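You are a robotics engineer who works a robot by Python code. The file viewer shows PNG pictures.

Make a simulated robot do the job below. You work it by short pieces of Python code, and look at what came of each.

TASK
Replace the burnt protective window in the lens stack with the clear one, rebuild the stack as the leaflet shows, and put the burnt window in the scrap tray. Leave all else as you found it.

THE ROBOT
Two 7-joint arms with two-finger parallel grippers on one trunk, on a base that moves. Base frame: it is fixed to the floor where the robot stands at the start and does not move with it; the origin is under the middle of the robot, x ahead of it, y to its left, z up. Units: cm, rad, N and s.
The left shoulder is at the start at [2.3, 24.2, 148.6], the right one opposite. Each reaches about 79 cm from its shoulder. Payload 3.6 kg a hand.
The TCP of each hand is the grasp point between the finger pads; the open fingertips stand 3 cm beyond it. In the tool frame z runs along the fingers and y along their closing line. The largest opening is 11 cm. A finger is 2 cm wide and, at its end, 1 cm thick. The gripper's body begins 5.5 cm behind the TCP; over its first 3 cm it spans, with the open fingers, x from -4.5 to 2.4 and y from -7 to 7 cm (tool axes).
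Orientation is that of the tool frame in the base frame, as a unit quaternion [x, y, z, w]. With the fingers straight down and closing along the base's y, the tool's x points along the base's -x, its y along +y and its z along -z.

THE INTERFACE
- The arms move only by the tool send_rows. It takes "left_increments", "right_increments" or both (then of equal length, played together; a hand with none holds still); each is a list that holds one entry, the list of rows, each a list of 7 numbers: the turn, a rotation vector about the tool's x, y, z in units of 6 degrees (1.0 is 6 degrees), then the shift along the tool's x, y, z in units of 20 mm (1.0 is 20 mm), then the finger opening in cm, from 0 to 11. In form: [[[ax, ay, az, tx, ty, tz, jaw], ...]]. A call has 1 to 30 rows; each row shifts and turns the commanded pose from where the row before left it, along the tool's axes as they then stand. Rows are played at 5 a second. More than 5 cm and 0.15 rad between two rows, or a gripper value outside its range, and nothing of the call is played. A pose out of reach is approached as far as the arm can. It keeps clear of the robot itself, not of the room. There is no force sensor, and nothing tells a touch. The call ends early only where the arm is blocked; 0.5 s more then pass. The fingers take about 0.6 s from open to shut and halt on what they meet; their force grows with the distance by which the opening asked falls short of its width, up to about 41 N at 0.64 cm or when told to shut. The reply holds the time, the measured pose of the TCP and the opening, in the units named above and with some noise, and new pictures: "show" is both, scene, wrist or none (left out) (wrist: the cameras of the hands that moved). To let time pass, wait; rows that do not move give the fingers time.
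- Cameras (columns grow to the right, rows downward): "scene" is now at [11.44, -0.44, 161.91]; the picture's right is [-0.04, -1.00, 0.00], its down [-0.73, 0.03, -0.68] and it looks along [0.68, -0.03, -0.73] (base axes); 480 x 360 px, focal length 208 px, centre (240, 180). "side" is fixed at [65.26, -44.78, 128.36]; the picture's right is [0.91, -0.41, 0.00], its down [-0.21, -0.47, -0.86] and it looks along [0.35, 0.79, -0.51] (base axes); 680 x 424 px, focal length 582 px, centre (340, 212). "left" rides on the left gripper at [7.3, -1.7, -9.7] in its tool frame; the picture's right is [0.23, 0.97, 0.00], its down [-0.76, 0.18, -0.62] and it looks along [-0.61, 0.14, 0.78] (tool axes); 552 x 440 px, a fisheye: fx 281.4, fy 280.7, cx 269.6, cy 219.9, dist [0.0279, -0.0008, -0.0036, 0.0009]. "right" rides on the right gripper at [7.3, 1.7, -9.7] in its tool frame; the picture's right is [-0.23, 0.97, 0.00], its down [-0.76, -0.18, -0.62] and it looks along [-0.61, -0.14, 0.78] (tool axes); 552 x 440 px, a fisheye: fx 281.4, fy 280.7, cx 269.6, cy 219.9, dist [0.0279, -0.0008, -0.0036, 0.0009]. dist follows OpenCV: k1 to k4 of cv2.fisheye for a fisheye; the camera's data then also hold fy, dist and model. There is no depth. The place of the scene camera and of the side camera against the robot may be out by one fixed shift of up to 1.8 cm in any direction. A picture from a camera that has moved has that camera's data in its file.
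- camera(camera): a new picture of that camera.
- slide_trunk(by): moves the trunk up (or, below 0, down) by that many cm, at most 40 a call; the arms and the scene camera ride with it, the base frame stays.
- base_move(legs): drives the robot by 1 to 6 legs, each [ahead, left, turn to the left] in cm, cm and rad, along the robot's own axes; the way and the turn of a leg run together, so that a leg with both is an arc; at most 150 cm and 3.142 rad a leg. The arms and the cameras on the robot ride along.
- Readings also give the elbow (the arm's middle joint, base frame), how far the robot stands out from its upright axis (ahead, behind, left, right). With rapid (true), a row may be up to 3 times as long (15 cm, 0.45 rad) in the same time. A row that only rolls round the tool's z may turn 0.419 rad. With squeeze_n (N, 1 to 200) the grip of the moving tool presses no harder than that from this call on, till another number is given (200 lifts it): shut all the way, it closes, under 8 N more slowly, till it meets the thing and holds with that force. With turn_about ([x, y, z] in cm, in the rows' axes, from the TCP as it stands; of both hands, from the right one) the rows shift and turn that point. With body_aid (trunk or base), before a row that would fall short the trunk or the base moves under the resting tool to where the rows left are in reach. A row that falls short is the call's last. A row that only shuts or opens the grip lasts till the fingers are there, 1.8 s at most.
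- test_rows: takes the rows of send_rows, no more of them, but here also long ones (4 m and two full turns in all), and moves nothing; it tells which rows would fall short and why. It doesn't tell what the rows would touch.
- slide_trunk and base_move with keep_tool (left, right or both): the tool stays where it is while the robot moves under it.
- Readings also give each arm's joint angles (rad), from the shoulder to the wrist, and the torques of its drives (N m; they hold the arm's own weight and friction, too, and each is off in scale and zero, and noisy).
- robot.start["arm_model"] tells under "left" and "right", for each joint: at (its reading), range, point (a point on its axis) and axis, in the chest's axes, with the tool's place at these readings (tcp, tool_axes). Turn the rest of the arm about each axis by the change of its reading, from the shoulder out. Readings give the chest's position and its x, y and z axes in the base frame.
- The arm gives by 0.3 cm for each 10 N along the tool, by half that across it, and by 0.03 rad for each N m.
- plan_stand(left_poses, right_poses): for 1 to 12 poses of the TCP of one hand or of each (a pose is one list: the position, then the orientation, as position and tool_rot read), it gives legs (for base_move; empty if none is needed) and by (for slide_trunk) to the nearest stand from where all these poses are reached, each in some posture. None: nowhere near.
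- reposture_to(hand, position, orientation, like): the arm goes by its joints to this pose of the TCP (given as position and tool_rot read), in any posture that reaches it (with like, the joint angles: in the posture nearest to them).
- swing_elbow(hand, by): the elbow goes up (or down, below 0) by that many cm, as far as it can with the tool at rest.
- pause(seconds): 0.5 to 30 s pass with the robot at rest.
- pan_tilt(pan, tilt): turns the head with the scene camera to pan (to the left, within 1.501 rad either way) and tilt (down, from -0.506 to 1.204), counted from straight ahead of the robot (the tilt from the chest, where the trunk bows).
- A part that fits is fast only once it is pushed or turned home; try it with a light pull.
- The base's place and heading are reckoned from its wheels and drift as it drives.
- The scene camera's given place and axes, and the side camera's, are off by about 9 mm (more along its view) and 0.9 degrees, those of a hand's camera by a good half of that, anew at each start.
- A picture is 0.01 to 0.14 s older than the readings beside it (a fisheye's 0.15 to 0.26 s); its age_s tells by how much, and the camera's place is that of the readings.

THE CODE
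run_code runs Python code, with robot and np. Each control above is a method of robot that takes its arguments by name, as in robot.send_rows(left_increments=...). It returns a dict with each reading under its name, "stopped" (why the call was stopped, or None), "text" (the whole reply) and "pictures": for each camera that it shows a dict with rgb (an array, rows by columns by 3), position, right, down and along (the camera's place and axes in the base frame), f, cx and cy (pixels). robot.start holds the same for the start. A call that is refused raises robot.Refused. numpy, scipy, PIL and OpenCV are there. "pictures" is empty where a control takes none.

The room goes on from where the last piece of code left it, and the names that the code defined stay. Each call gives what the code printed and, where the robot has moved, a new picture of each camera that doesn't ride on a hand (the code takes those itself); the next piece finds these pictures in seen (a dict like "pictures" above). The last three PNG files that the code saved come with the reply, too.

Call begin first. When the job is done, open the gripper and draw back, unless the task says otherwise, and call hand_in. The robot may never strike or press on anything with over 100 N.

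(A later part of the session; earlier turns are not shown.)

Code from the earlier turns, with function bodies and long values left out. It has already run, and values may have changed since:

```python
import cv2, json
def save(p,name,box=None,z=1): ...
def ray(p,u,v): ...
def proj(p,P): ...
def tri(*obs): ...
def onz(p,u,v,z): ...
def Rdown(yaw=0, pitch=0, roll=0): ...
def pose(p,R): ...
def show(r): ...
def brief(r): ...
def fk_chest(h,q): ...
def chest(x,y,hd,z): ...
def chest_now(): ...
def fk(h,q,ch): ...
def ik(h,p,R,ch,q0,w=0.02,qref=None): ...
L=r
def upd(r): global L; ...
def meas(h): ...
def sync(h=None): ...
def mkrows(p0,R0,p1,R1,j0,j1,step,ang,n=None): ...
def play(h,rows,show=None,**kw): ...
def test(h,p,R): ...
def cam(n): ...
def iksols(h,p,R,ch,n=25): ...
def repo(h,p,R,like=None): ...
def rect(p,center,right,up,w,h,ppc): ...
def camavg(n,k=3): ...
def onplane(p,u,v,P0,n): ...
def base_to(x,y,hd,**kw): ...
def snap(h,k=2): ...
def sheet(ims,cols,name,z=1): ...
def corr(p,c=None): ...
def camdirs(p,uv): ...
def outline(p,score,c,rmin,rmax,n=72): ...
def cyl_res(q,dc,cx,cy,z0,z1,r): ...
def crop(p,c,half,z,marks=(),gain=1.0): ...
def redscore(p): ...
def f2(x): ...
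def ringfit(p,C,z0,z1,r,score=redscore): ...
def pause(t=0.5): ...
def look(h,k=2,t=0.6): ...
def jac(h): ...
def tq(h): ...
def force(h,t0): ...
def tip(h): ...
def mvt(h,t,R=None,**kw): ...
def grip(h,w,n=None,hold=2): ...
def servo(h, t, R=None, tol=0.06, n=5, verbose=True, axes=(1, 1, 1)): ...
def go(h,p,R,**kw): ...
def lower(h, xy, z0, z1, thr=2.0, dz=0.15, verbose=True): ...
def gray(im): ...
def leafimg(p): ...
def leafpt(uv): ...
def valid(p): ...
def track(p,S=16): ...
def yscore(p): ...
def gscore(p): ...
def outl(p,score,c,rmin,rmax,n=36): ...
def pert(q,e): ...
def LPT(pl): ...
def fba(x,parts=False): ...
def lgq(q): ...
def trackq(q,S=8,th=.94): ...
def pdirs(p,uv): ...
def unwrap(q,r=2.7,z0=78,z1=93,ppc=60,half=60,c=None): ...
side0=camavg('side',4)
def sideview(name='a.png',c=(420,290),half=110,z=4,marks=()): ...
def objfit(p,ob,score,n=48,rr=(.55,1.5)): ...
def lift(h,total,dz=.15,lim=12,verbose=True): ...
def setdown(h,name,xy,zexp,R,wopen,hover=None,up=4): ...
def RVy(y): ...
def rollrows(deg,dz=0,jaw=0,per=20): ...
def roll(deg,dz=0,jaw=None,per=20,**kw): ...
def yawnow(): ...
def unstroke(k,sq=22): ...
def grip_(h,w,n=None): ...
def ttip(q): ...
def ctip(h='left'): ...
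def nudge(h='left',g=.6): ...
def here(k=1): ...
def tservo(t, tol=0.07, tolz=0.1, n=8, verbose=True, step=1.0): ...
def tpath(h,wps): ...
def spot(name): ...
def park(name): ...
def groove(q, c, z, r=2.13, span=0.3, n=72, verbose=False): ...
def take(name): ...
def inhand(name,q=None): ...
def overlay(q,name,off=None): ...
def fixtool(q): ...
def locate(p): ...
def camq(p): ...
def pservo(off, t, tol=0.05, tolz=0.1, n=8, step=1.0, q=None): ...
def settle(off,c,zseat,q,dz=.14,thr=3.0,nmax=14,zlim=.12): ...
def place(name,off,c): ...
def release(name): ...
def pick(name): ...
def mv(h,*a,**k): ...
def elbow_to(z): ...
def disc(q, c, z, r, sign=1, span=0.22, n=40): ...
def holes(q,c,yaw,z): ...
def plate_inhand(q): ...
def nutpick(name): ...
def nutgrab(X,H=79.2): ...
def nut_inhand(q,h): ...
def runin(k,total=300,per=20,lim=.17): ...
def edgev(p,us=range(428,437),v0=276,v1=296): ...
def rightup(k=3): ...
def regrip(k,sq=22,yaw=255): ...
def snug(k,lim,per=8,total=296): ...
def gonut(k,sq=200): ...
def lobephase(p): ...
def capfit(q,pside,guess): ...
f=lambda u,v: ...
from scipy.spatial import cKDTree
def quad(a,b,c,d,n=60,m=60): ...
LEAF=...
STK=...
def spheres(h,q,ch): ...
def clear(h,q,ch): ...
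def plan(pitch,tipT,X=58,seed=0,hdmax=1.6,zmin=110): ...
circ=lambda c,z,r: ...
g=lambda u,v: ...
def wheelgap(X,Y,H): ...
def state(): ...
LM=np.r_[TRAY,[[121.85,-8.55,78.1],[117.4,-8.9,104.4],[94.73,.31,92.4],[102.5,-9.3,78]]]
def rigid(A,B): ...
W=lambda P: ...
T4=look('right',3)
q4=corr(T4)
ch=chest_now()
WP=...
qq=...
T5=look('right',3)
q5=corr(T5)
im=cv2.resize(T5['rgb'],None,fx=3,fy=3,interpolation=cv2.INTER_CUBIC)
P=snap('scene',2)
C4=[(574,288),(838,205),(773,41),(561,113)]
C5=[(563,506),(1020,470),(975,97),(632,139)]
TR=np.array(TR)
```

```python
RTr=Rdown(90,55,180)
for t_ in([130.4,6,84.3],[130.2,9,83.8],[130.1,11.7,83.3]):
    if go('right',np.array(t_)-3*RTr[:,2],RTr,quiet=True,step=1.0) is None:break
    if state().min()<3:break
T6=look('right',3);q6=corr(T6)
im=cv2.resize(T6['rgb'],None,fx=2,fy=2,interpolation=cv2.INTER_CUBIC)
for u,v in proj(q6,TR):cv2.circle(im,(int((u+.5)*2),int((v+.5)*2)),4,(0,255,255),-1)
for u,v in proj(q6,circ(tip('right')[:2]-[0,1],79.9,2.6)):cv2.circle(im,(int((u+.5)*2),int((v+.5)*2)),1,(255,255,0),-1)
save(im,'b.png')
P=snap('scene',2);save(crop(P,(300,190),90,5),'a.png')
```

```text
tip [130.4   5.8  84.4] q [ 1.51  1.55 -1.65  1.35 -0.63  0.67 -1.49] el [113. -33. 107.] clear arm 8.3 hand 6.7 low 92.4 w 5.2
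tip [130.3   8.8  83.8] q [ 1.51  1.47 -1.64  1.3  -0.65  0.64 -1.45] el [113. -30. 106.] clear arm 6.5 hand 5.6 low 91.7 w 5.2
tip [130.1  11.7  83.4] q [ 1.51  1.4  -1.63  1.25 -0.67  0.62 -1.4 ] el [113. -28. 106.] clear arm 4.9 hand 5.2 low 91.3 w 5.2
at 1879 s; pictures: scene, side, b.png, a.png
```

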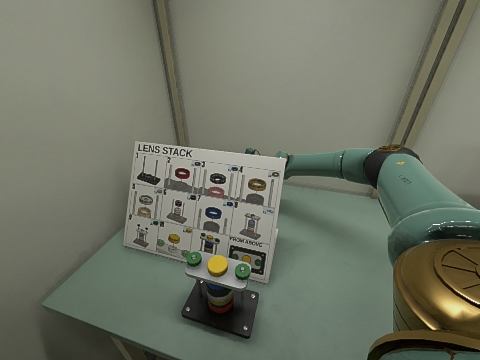

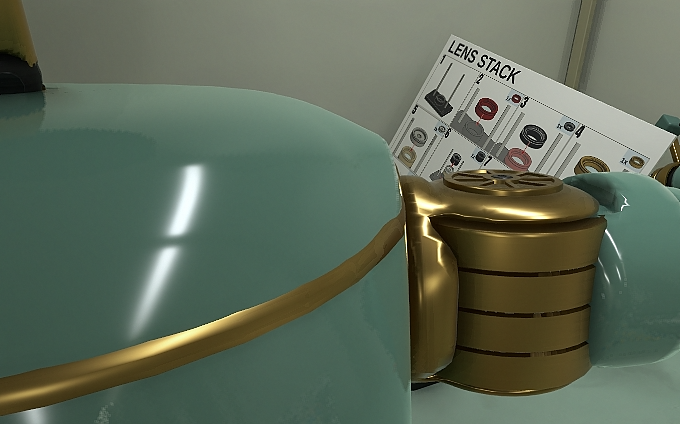

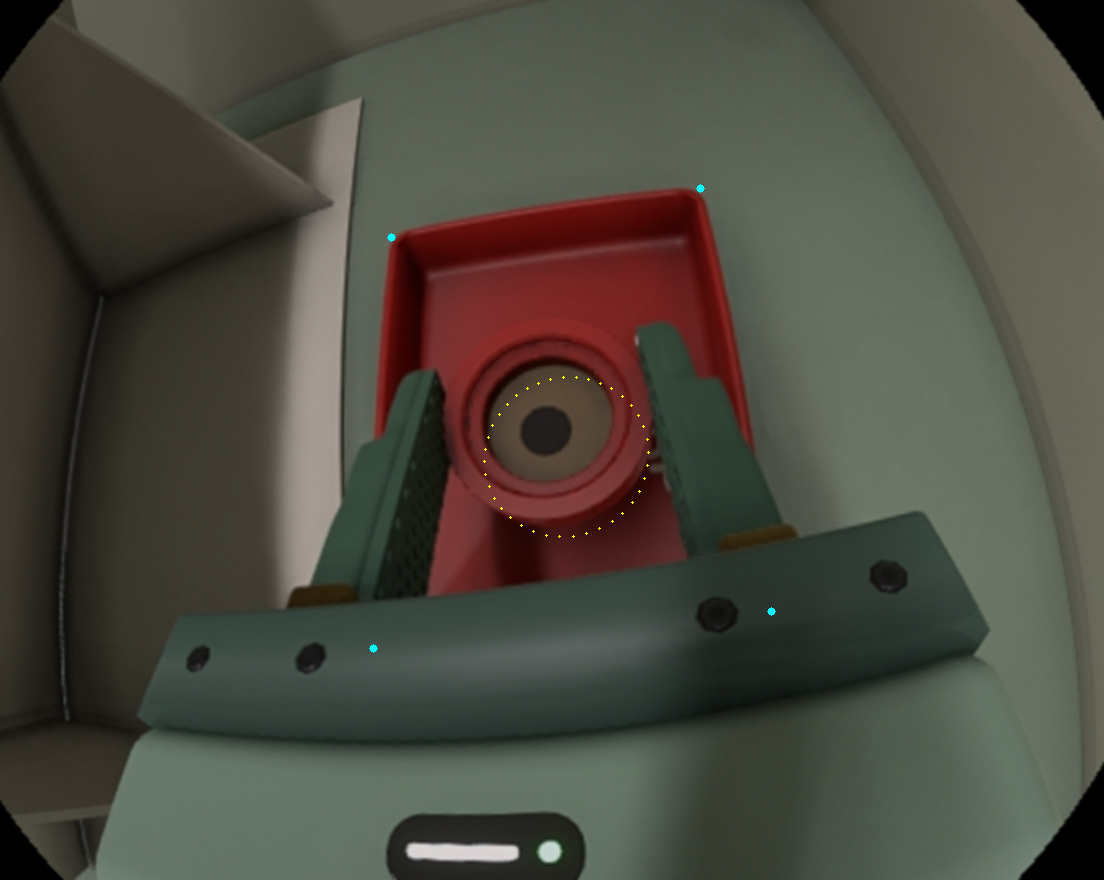

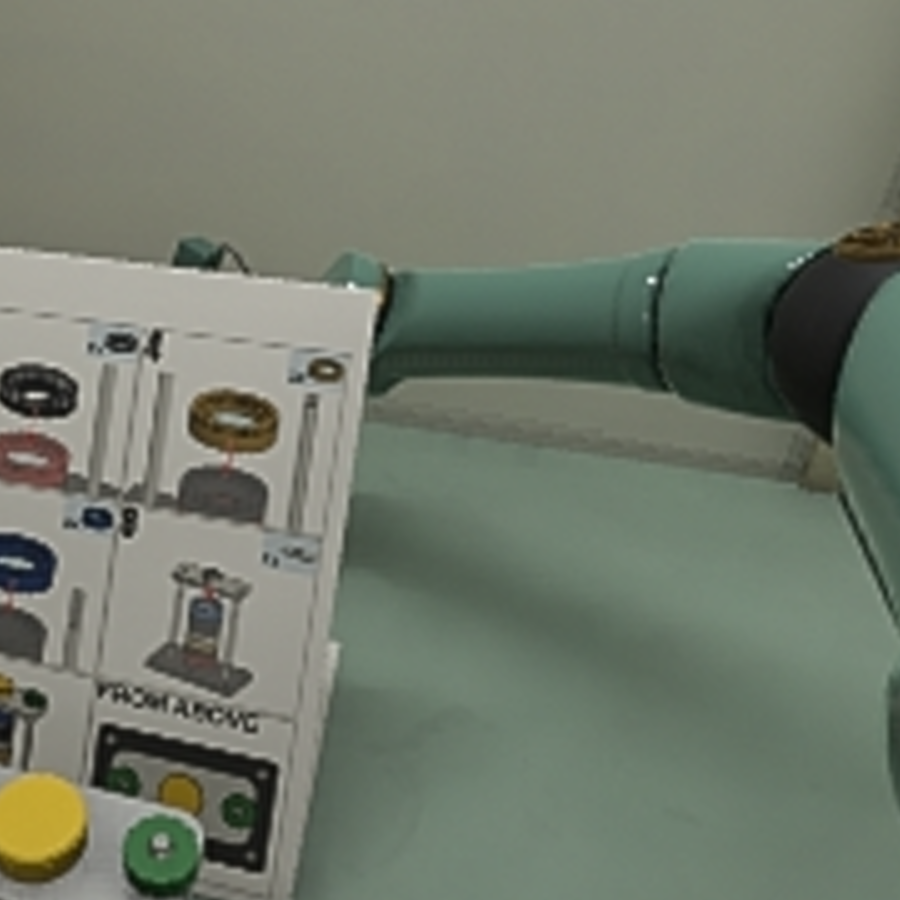

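```python
mvt('right',[130.05,11.7,81.2],RTr,quiet=True,step=.8);state()
t_,lg=lower('right',[130.05,11.7],80.6,78.9,thr=2.2,dz=.14);state()
T7=look('right',3)
save(crop(T7,(275,215),150,3.2,gain=1.3),'b.png')
```

```text
tip [130.1  11.7  81.4] q [ 1.44  1.37 -1.61  1.21 -0.59  0.6  -1.49] el [113. -27. 105.] clear arm 5.1 hand 4.5 low 89.3 w 5.2
[[130.07   11.723  80.298   0.701   1.129  -0.775]
 [130.15   11.643  80.208   0.537   1.273  -0.643]
 [130.25   11.543  80.028  -0.027   1.038  -0.56 ]
 [130.16   11.533  79.908   0.629   1.553  -0.758]
 [130.1    11.818  79.844   1.108   2.42   -1.51 ]
 [130.098  11.749  79.645   0.725   1.727  -1.124]
 [130.088  11.869  79.475   1.282   2.886  -1.768]
 [130.086  11.83   79.447   0.957   2.641   1.194]
 [130.086  11.83   79.447   0.63    2.433   3.519]]
tip [130.1  11.8  79.4] q [ 1.37  1.34 -1.58  1.17 -0.51  0.6  -1.57] el [113. -27. 104.] clear arm 5.3 hand 3.8 low 87.4 w 5.2
at 1893 s; pictures: scene, side, b.png
```

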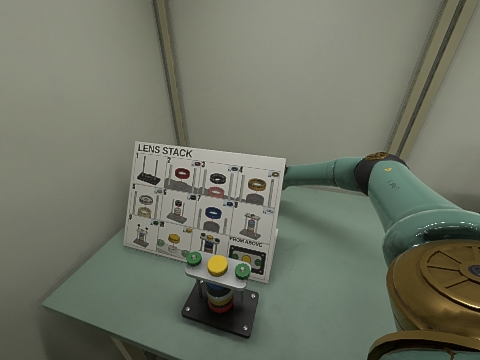

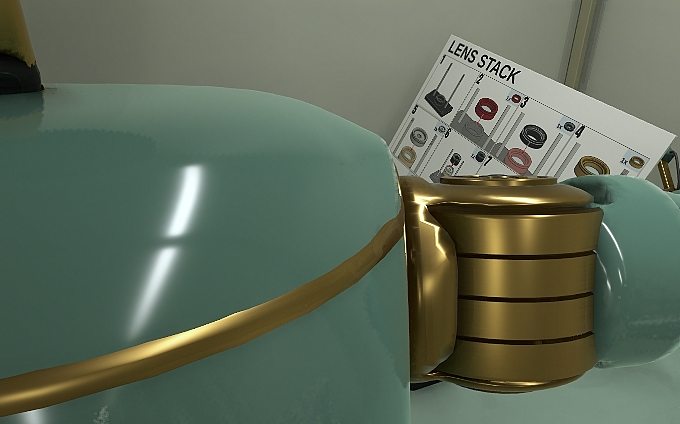

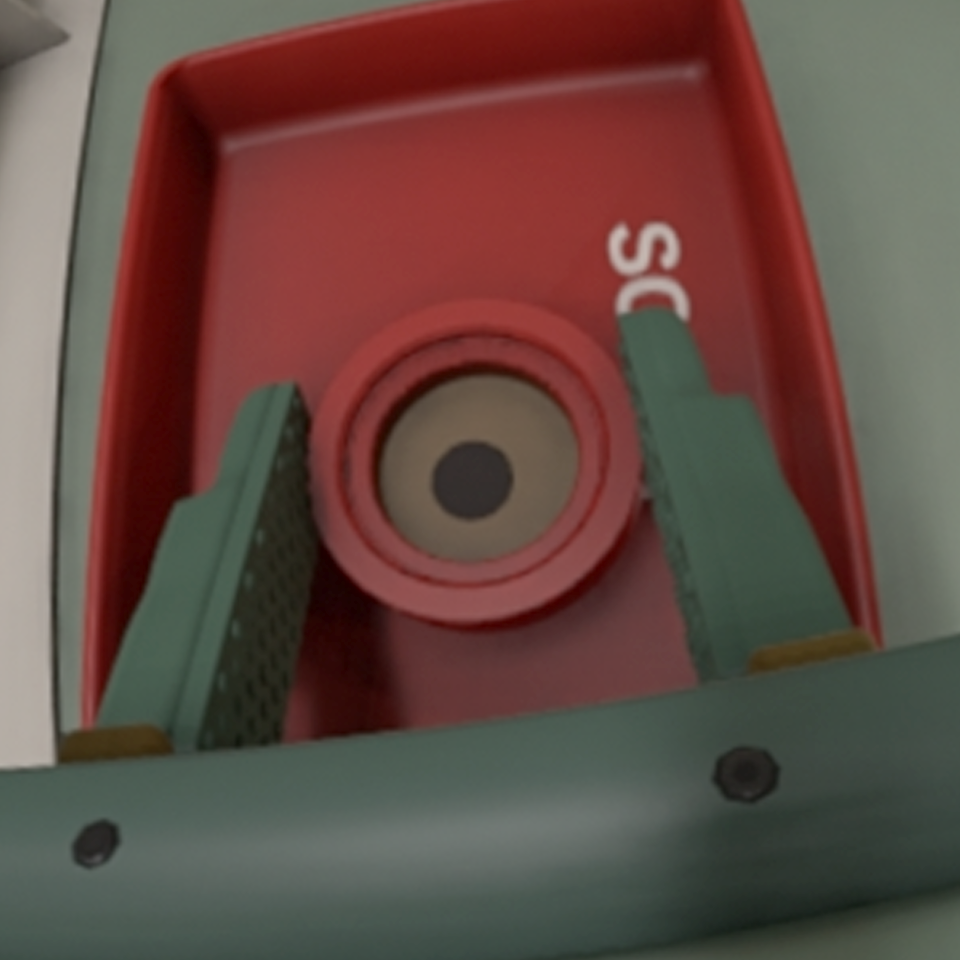

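```python
mv('right',d=[0,0,.15],quiet=True);pause()
grip('right',6.2)
mvt('right',[130.1,11.6,81.5],RTr,quiet=True,step=.6)
mvt('right',[130.1,11.3,83.3],RTr,quiet=True,step=.8);state()
T8=look('right',2)
for t_ in([130.3,7,84.3],[130.6,1,85.5]):
    if go('right',np.array(t_)-3*RTr[:,2],RTr,quiet=True,step=1.0) is None:break
    if state().min()<3:break
T9=look('right',3);q9=corr(T9)
im=cv2.resize(T9['rgb'],None,fx=3,fy=3,interpolation=cv2.INTER_CUBIC)
for u,v in proj(q9,TR):cv2.circle(im,(int((u+.5)*3),int((v+.5)*3)),4,(0,255,255),-1)
save(im,'b.png')
```

```text
grip 6.19
tip [130.3  11.2  83.4] q [ 1.53  1.4  -1.67  1.25 -0.64  0.62 -1.43] el [113. -28. 106.] clear arm 5.3 hand 5.5 low 91.4 w 6.19
tip [130.2   6.9  84.4] q [ 1.51  1.52 -1.65  1.33 -0.64  0.65 -1.48] el [113. -32. 108.] clear arm 7.7 hand 6.4 low 92.4 w 6.19
tip [130.7   1.1  85.8] q [ 1.5   1.69 -1.64  1.41 -0.62  0.74 -1.57] el [111. -36. 109.] clear arm 11.5 hand 10.1 low 93.6 w 6.19
at 1902 s; pictures: scene, side, b.png
```

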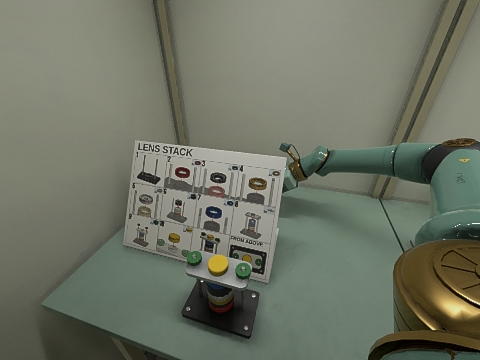

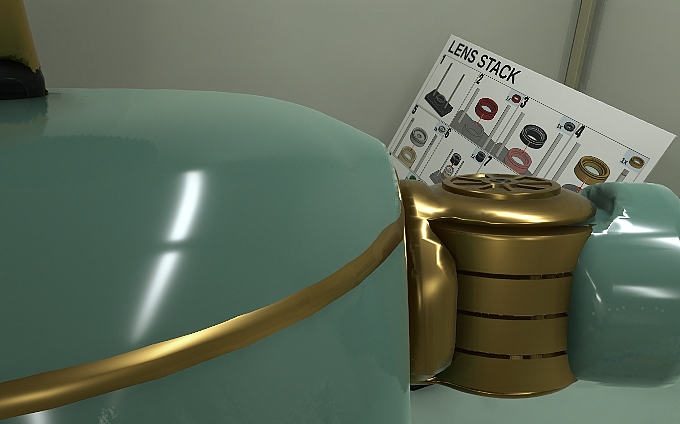

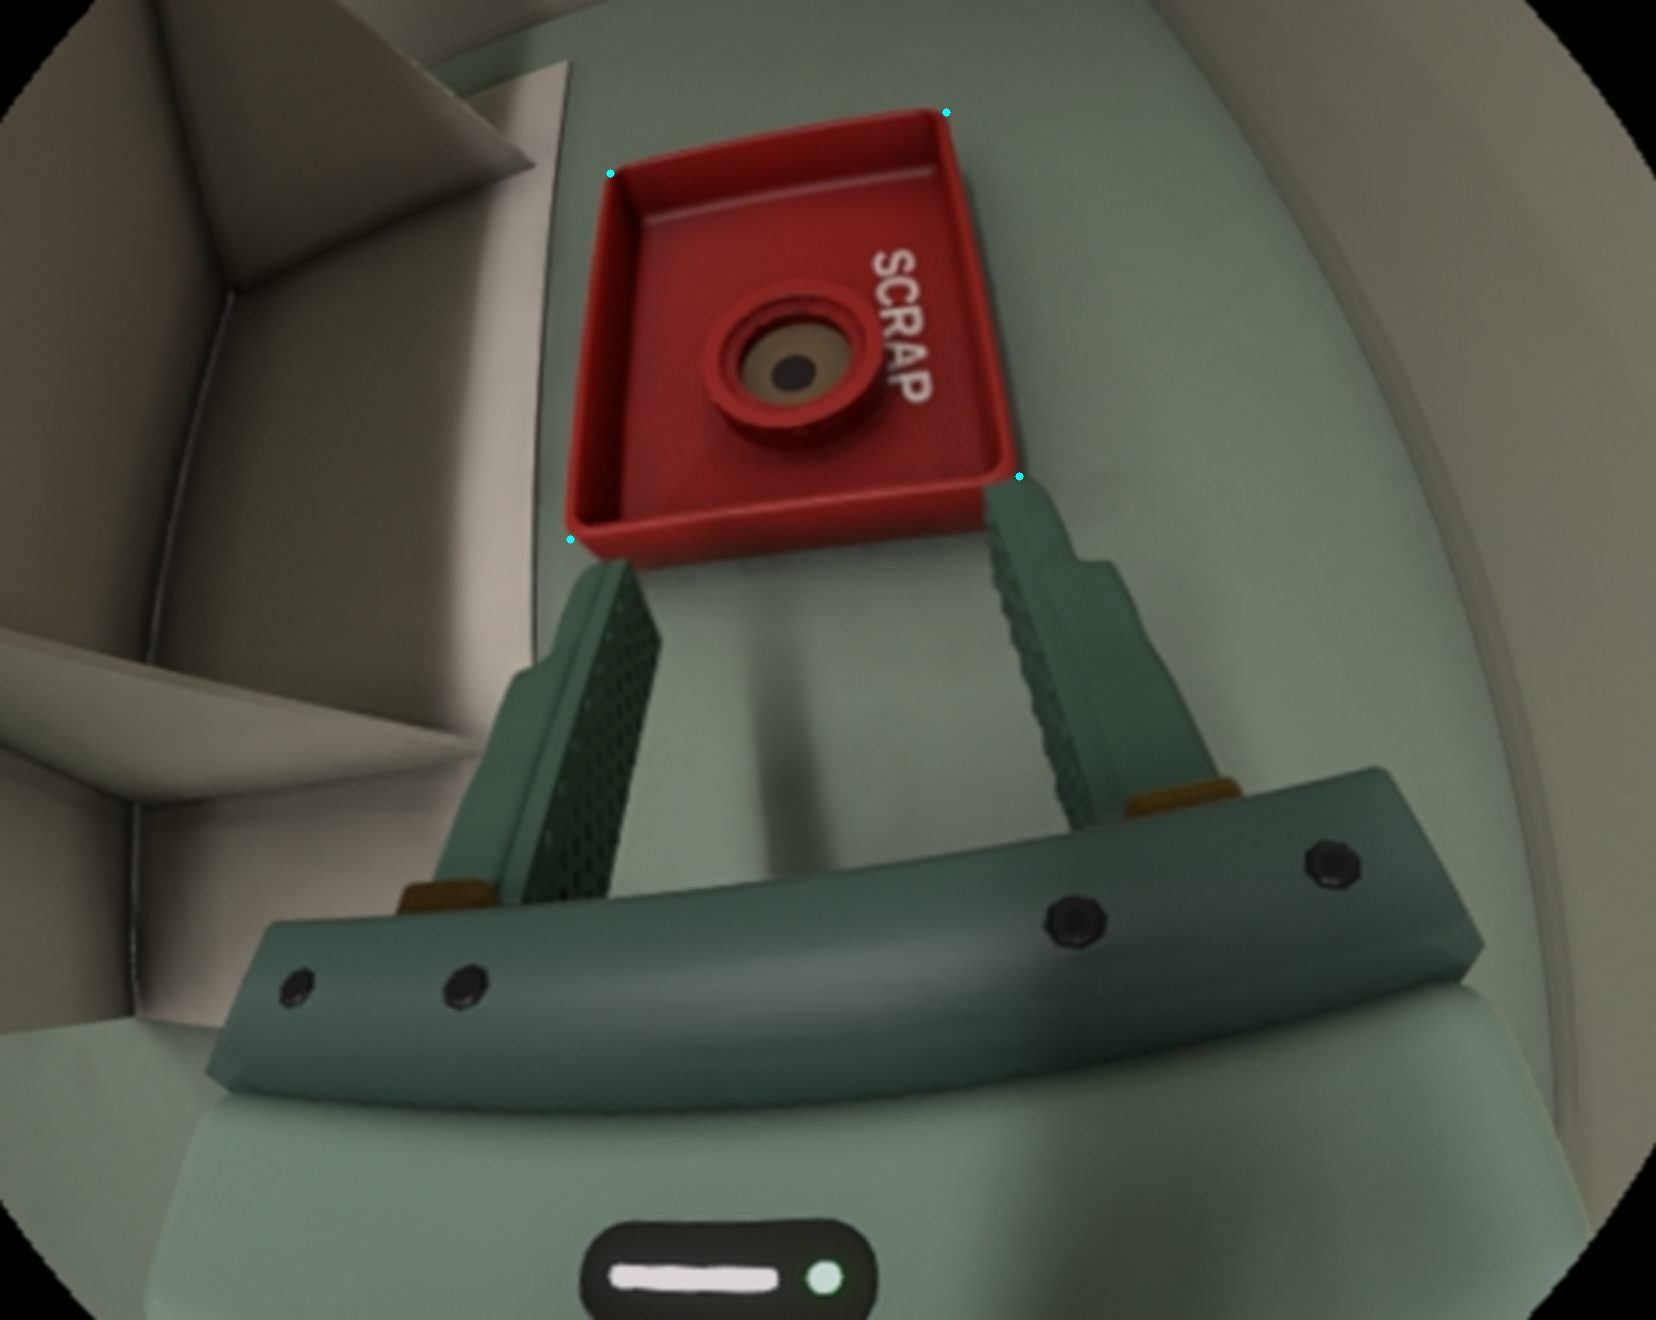

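```python
ok=True
for t_,yaw in[([130.8,-5,87],89),([130.5,-11,89.5],85),([129.8,-16,92],80)]:
    R_=Rdown(yaw,55,180)
    if go('right',np.array(t_)-3*R_[:,2],R_,quiet=True,step=1.5) is None:ok=False;break
    state()
if ok:
    base_to(50,-27.5,L['robot x, y, heading'][2]);print(L['stopped'])
    base_to(39,-34,L['robot x, y, heading'][2]);print(L['stopped']);state()
    base_to(8,-34,L['robot x, y, heading'][2]);print(L['stopped']);state()
brief(L)
```

```text
tip [130.9  -5.1  87. ] q [ 1.57  1.83 -1.7   1.45 -0.62  0.84 -1.66] el [109. -40. 110.] clear arm 15.6 hand 11.6 low 95.0 w 6.19
tip [130.6 -11.1  89.6] q [ 1.54  2.01 -1.65  1.54 -0.64  0.87 -1.63] el [106. -44. 111.] clear arm 17.0 hand 13.0 low 97.6 w 6.19
tip [129.9 -16.1  92.1] q [ 1.51  2.17 -1.61  1.63 -0.64  0.87 -1.59] el [103. -47. 113.] clear arm 17.0 hand 14.8 low 100.1 w 6.19
base [50.21, -27.25, 1.185] [44.6, 31.5, 56.6, 74.2]
None
base [38.97, -33.84, 1.186] [44.5, 32.3, 56.6, 74.2]
None
tip [112.5 -25.5  92.2] q [ 1.51  2.17 -1.61  1.63 -0.64  0.87 -1.59] el [ 86. -57. 113.] clear arm 30.5 hand 20.5 low 100.1 w 6.19
base [8.69, -34.27, 1.186] [44.6, 32.2, 56.6, 74.2]
None
tip [ 82.1 -26.1  92.1] q [ 1.51  2.17 -1.61  1.63 -0.64  0.87 -1.59] el [ 55. -57. 113.] clear arm 35.1 hand 25.3 low 100.3 w 6.19
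stopped None | time_s 1911.2 | left_position [1.41, 10.4, 85.94] | left_tool_rot [0.202, 0.979, 0.001, 0.0] | left_grip_width 5.0 | left_elbow [-27.66, 10.51, 104.39] | right_position [81.67, -28.55, 93.8] | right_tool_rot [0.68, 0.569, 0.355, -0.295] | right_grip_width 6.19 | right_joint angles [1.51, 2.169, -1.613, 1.634, -0.639, 0.871, -1.59] | right_elbow [54.59, -57.22, 112.75] | trunk travel left (down, up) [-20.4, 55.9] | robot x, y, heading [8.69, -34.27, 1.186] | stands out [44.6, 32.2, 56.6, 74.2] | chest position [11.6, -26.27, 109.15] | chest x [0.3665, 0.8969, -0.2473]
at 1911 s; pictures: scene, side
```

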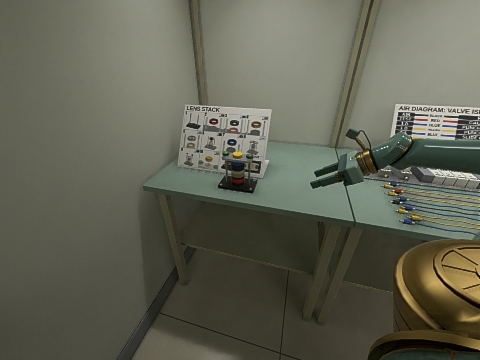

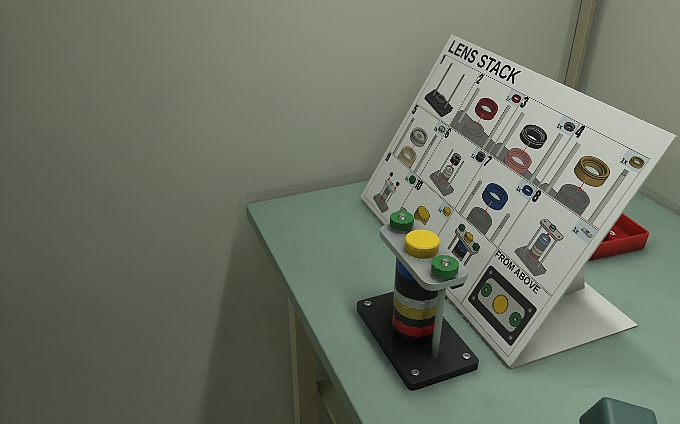

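```python
upd(robot.slide_trunk(by=22));sync()
grip('right',9);grip('left',9)
upd(robot.pan_tilt(pan=-1.2,tilt=0.6));pause(3)
Sn=snap('side',3);S0=robot.start['pictures']['side']
d=np.abs(cv2.GaussianBlur(Sn['rgb'].astype(np.float32),(0,0),1)-cv2.GaussianBlur(S0['rgb'].astype(np.float32),(0,0),1))
top=np.concatenate([S0['rgb'],Sn['rgb']],1);bot=np.concatenate([np.clip(d*4,0,255).astype(np.uint8),np.zeros_like(Sn['rgb'])],1)
save(np.concatenate([top,bot],0),'a.png')
sheet([crop(side0,(425,290),90,5,gain=1.3),crop(Sn,(425,290),90,5,gain=1.3)],2,'b.png')
P=snap('scene',2);sheet([cv2.resize(robot.start['pictures']['scene']['rgb'],None,fx=2,fy=2,interpolation=cv2.INTER_CUBIC),cv2.resize(P['rgb'],None,fx=2,fy=2,interpolation=cv2.INTER_CUBIC)],2,'c.png')
brief(L)
```

```text
grip 8.98
grip 8.99
stopped None | time_s 1922.0 | left_position [1.43, 10.35, 107.85] | left_tool_rot [0.202, 0.979, 0.0, 0.003] | left_grip_width 8.99 | left_elbow [-27.38, 6.1, 127.88] | right_position [81.57, -28.46, 115.89] | right_tool_rot [0.681, 0.569, 0.354, -0.295] | right_grip_width 8.98 | right_joint angles [1.138, 2.004, -1.473, 1.555, -0.539, 0.766, -1.539] | right_elbow [56.53, -59.31, 135.86] | trunk travel left (down, up) [-42.4, 33.9] | robot x, y, heading [8.73, -34.27, 1.186] | stands out [45.0, 32.2, 54.6, 74.2] | chest position [9.12, -32.46, 130.86] | chest x [0.3776, 0.924, -0.0611]
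at 1922 s; pictures: scene, side, a.png, b.png, c.png
```

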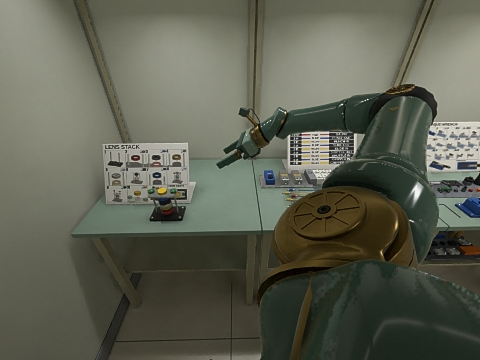

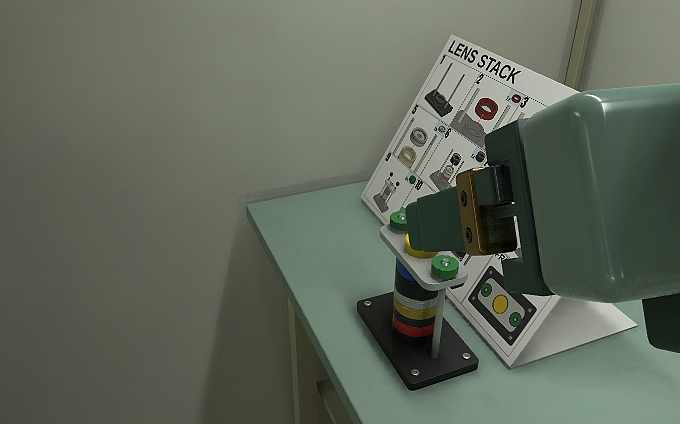

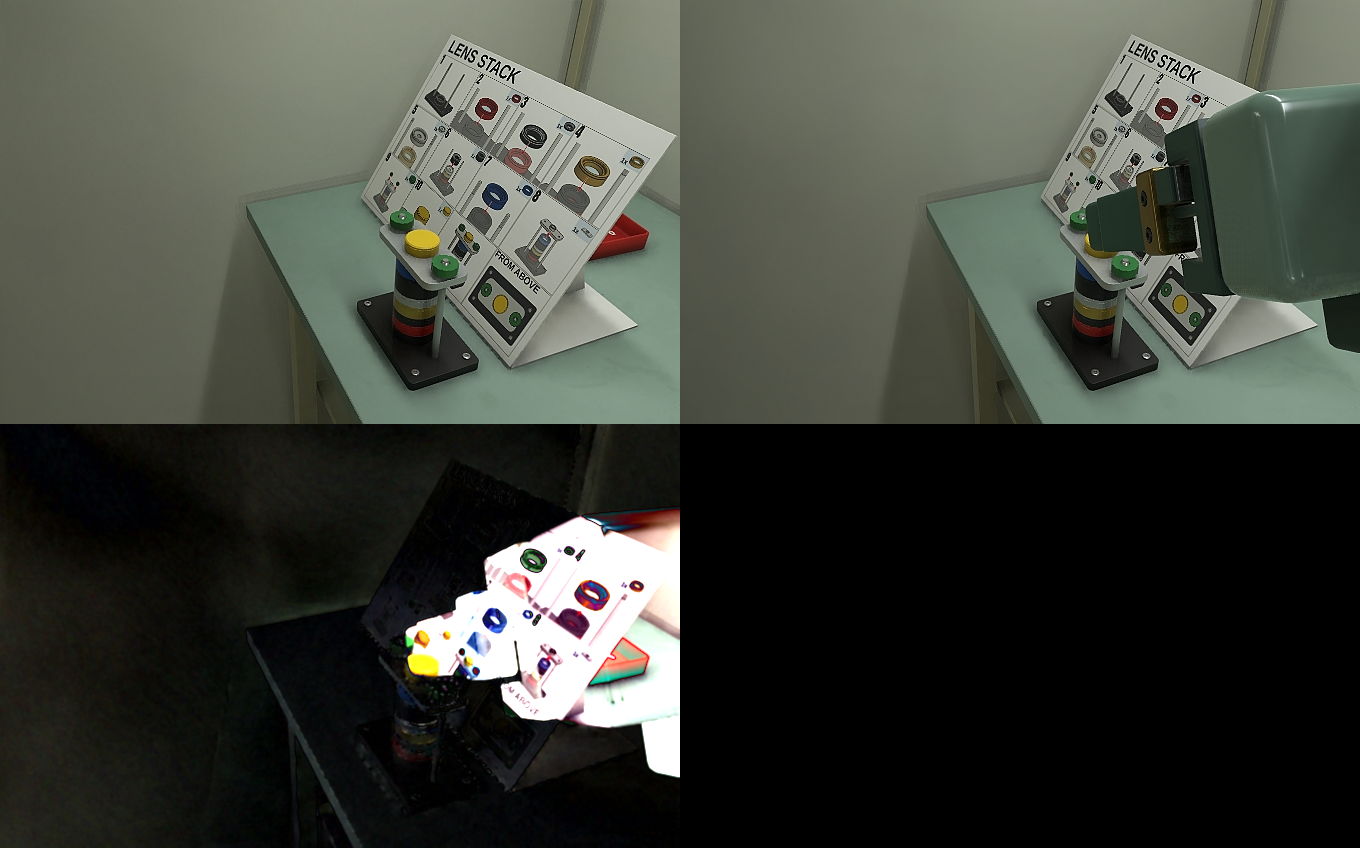

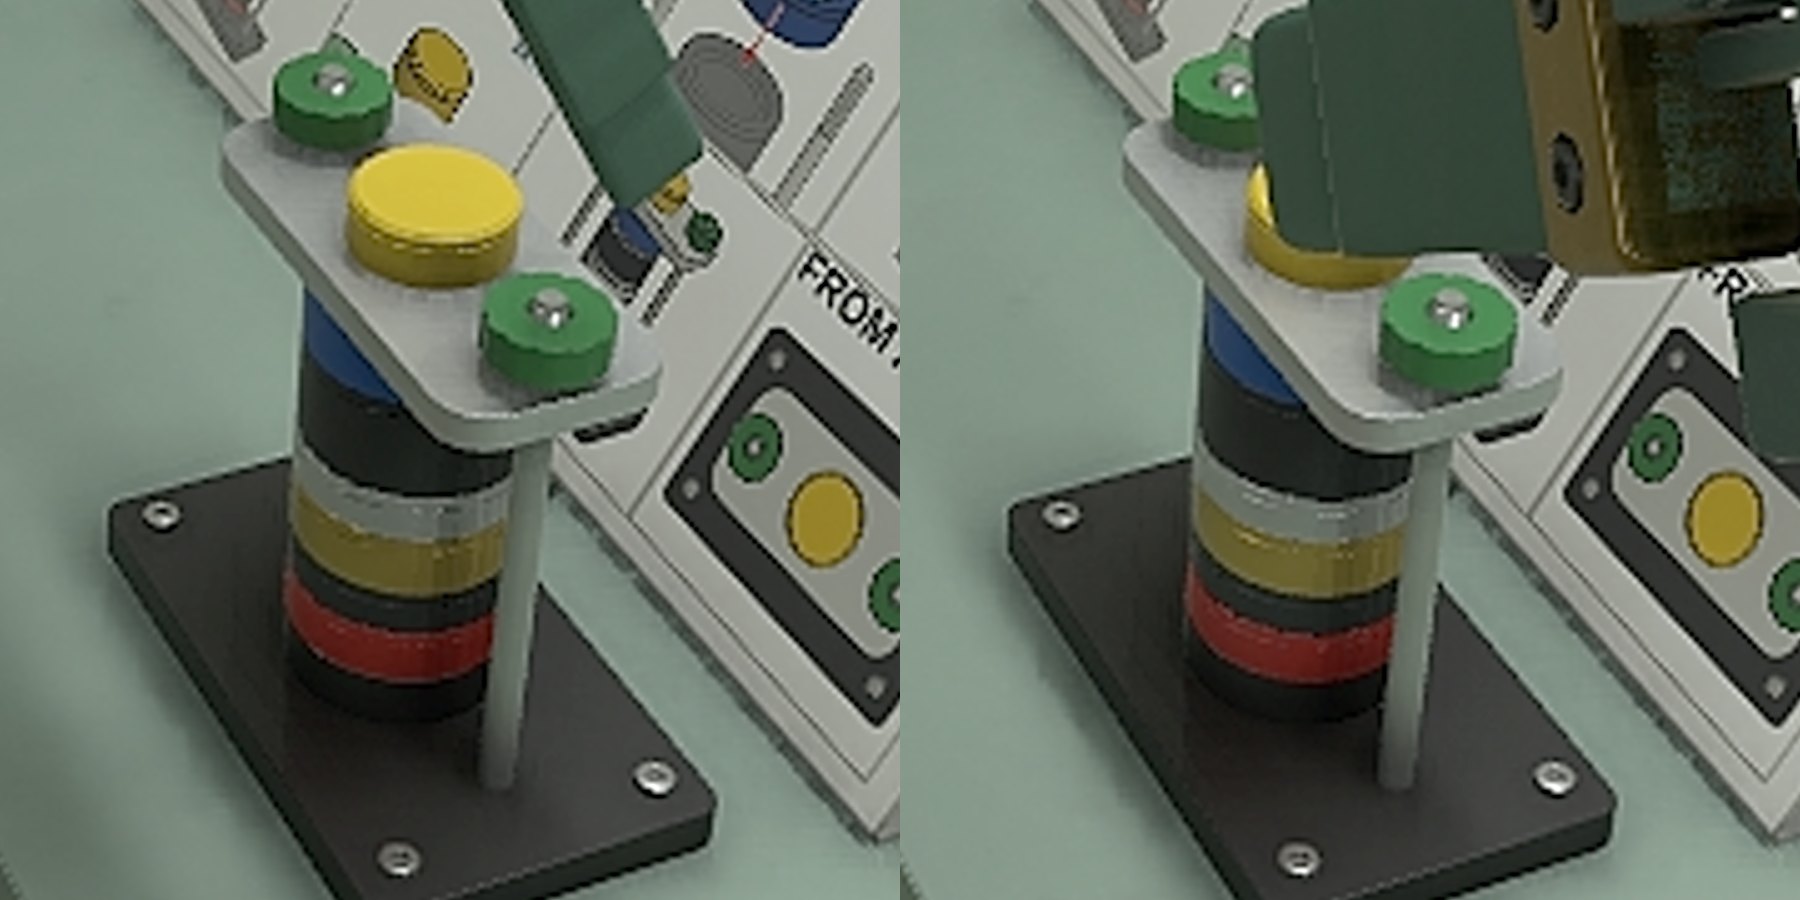

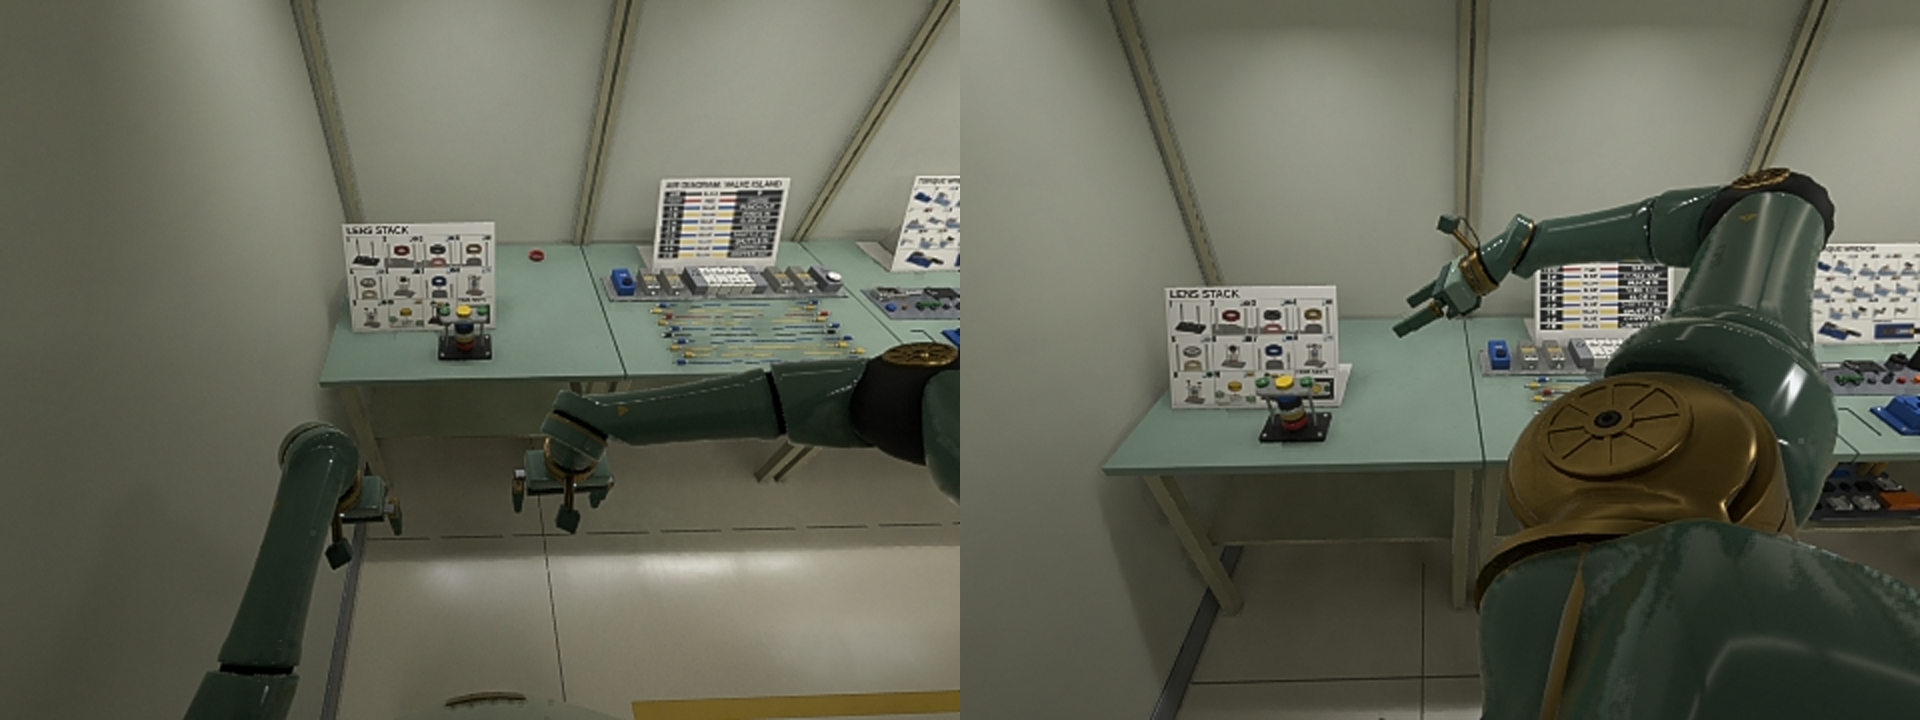

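```python
base_to(-8,-34,L['robot x, y, heading'][2])
upd(robot.slide_trunk(by=-18));sync();pause(2)
Sn=snap('side',3)
d=np.abs(cv2.GaussianBlur(Sn['rgb'].astype(np.float32),(0,0),1)-cv2.GaussianBlur(S0['rgb'].astype(np.float32),(0,0),1))
sheet([S0['rgb'],Sn['rgb'],np.clip(d*4,0,255).astype(np.uint8)],2,'a.png')
sheet([crop(S0,(425,290),90,5,gain=1.3),crop(Sn,(425,290),90,5,gain=1.3)],2,'b.png')
brief(L)
```

```text
base [-8.09, -34.06, 1.181] [44.9, 31.9, 54.5, 74.3]
stopped None | time_s 1929.1 | left_position [-15.13, 10.59, 89.74] | left_tool_rot [0.202, 0.979, 0.001, 0.0] | left_grip_width 8.99 | left_elbow [-44.16, 9.56, 109.37] | right_position [65.03, -28.11, 97.89] | right_tool_rot [0.681, 0.568, 0.354, -0.295] | right_grip_width 8.98 | right_joint angles [1.237, 2.136, -1.525, 1.623, -0.391, 0.808, -1.719] | right_elbow [39.03, -56.42, 119.76] | trunk travel left (down, up) [-24.1, 52.2] | robot x, y, heading [-8.09, -34.07, 1.181] | stands out [44.9, 31.9, 56.1, 74.0] | chest position [-5.4, -27.33, 112.83] | chest x [0.3696, 0.9062, -0.2054]
at 1929 s; pictures: scene, side, a.png, b.png
```

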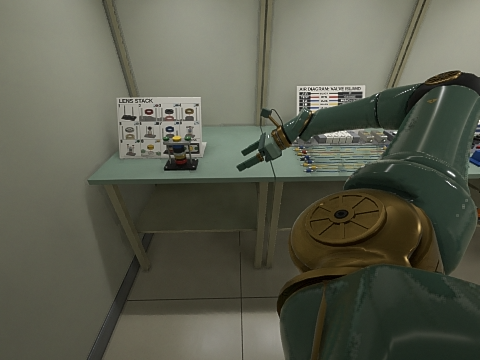

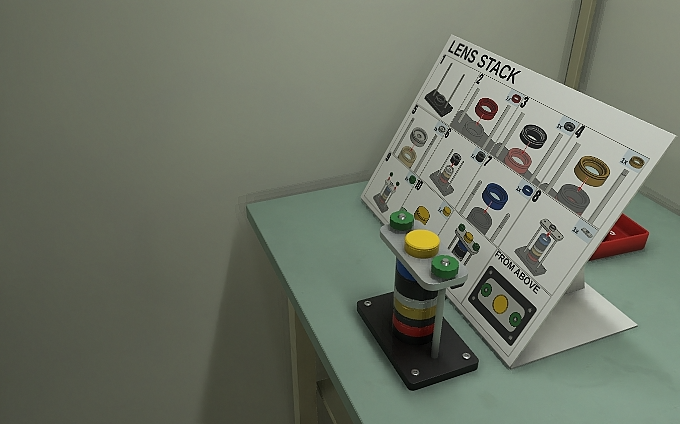

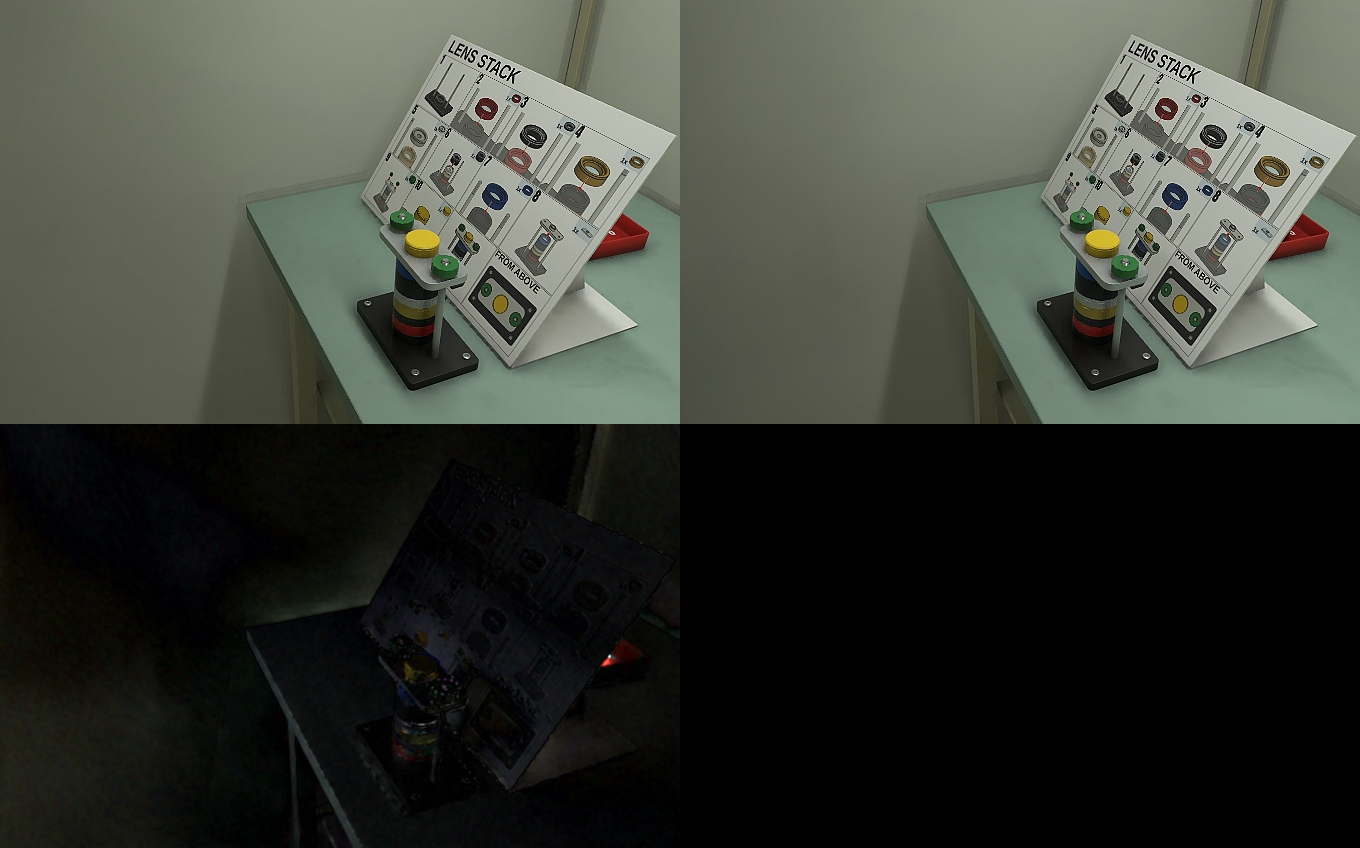

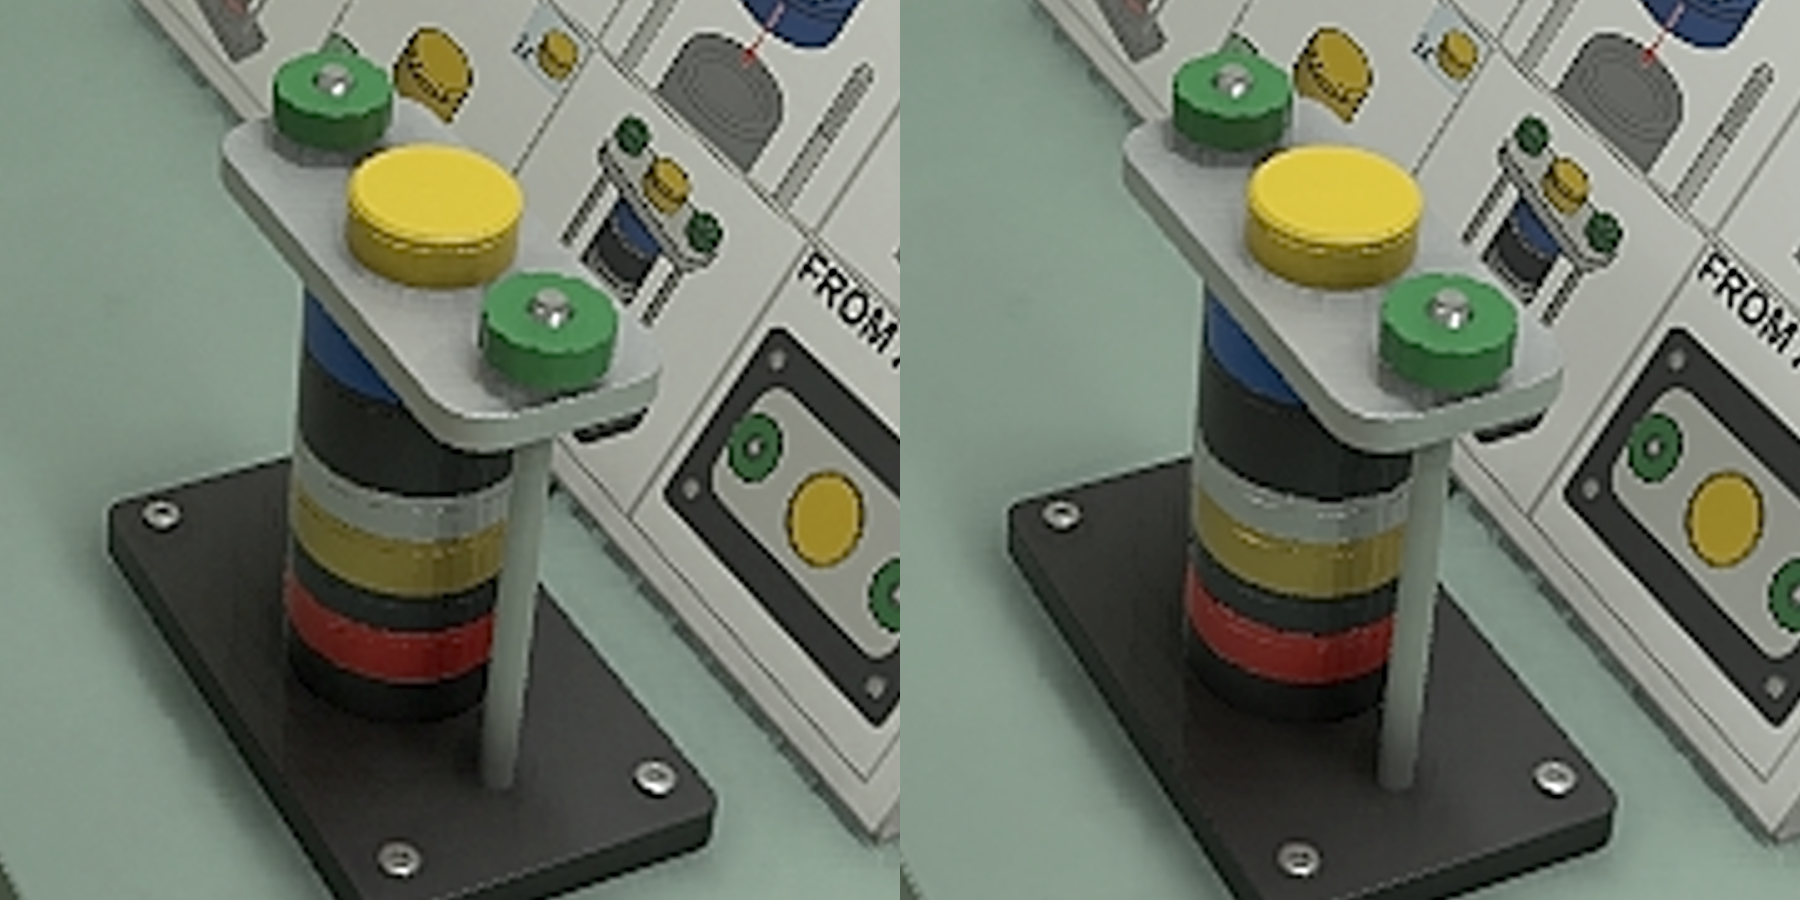

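Request:
hand_in()

```text
Handed in.
```

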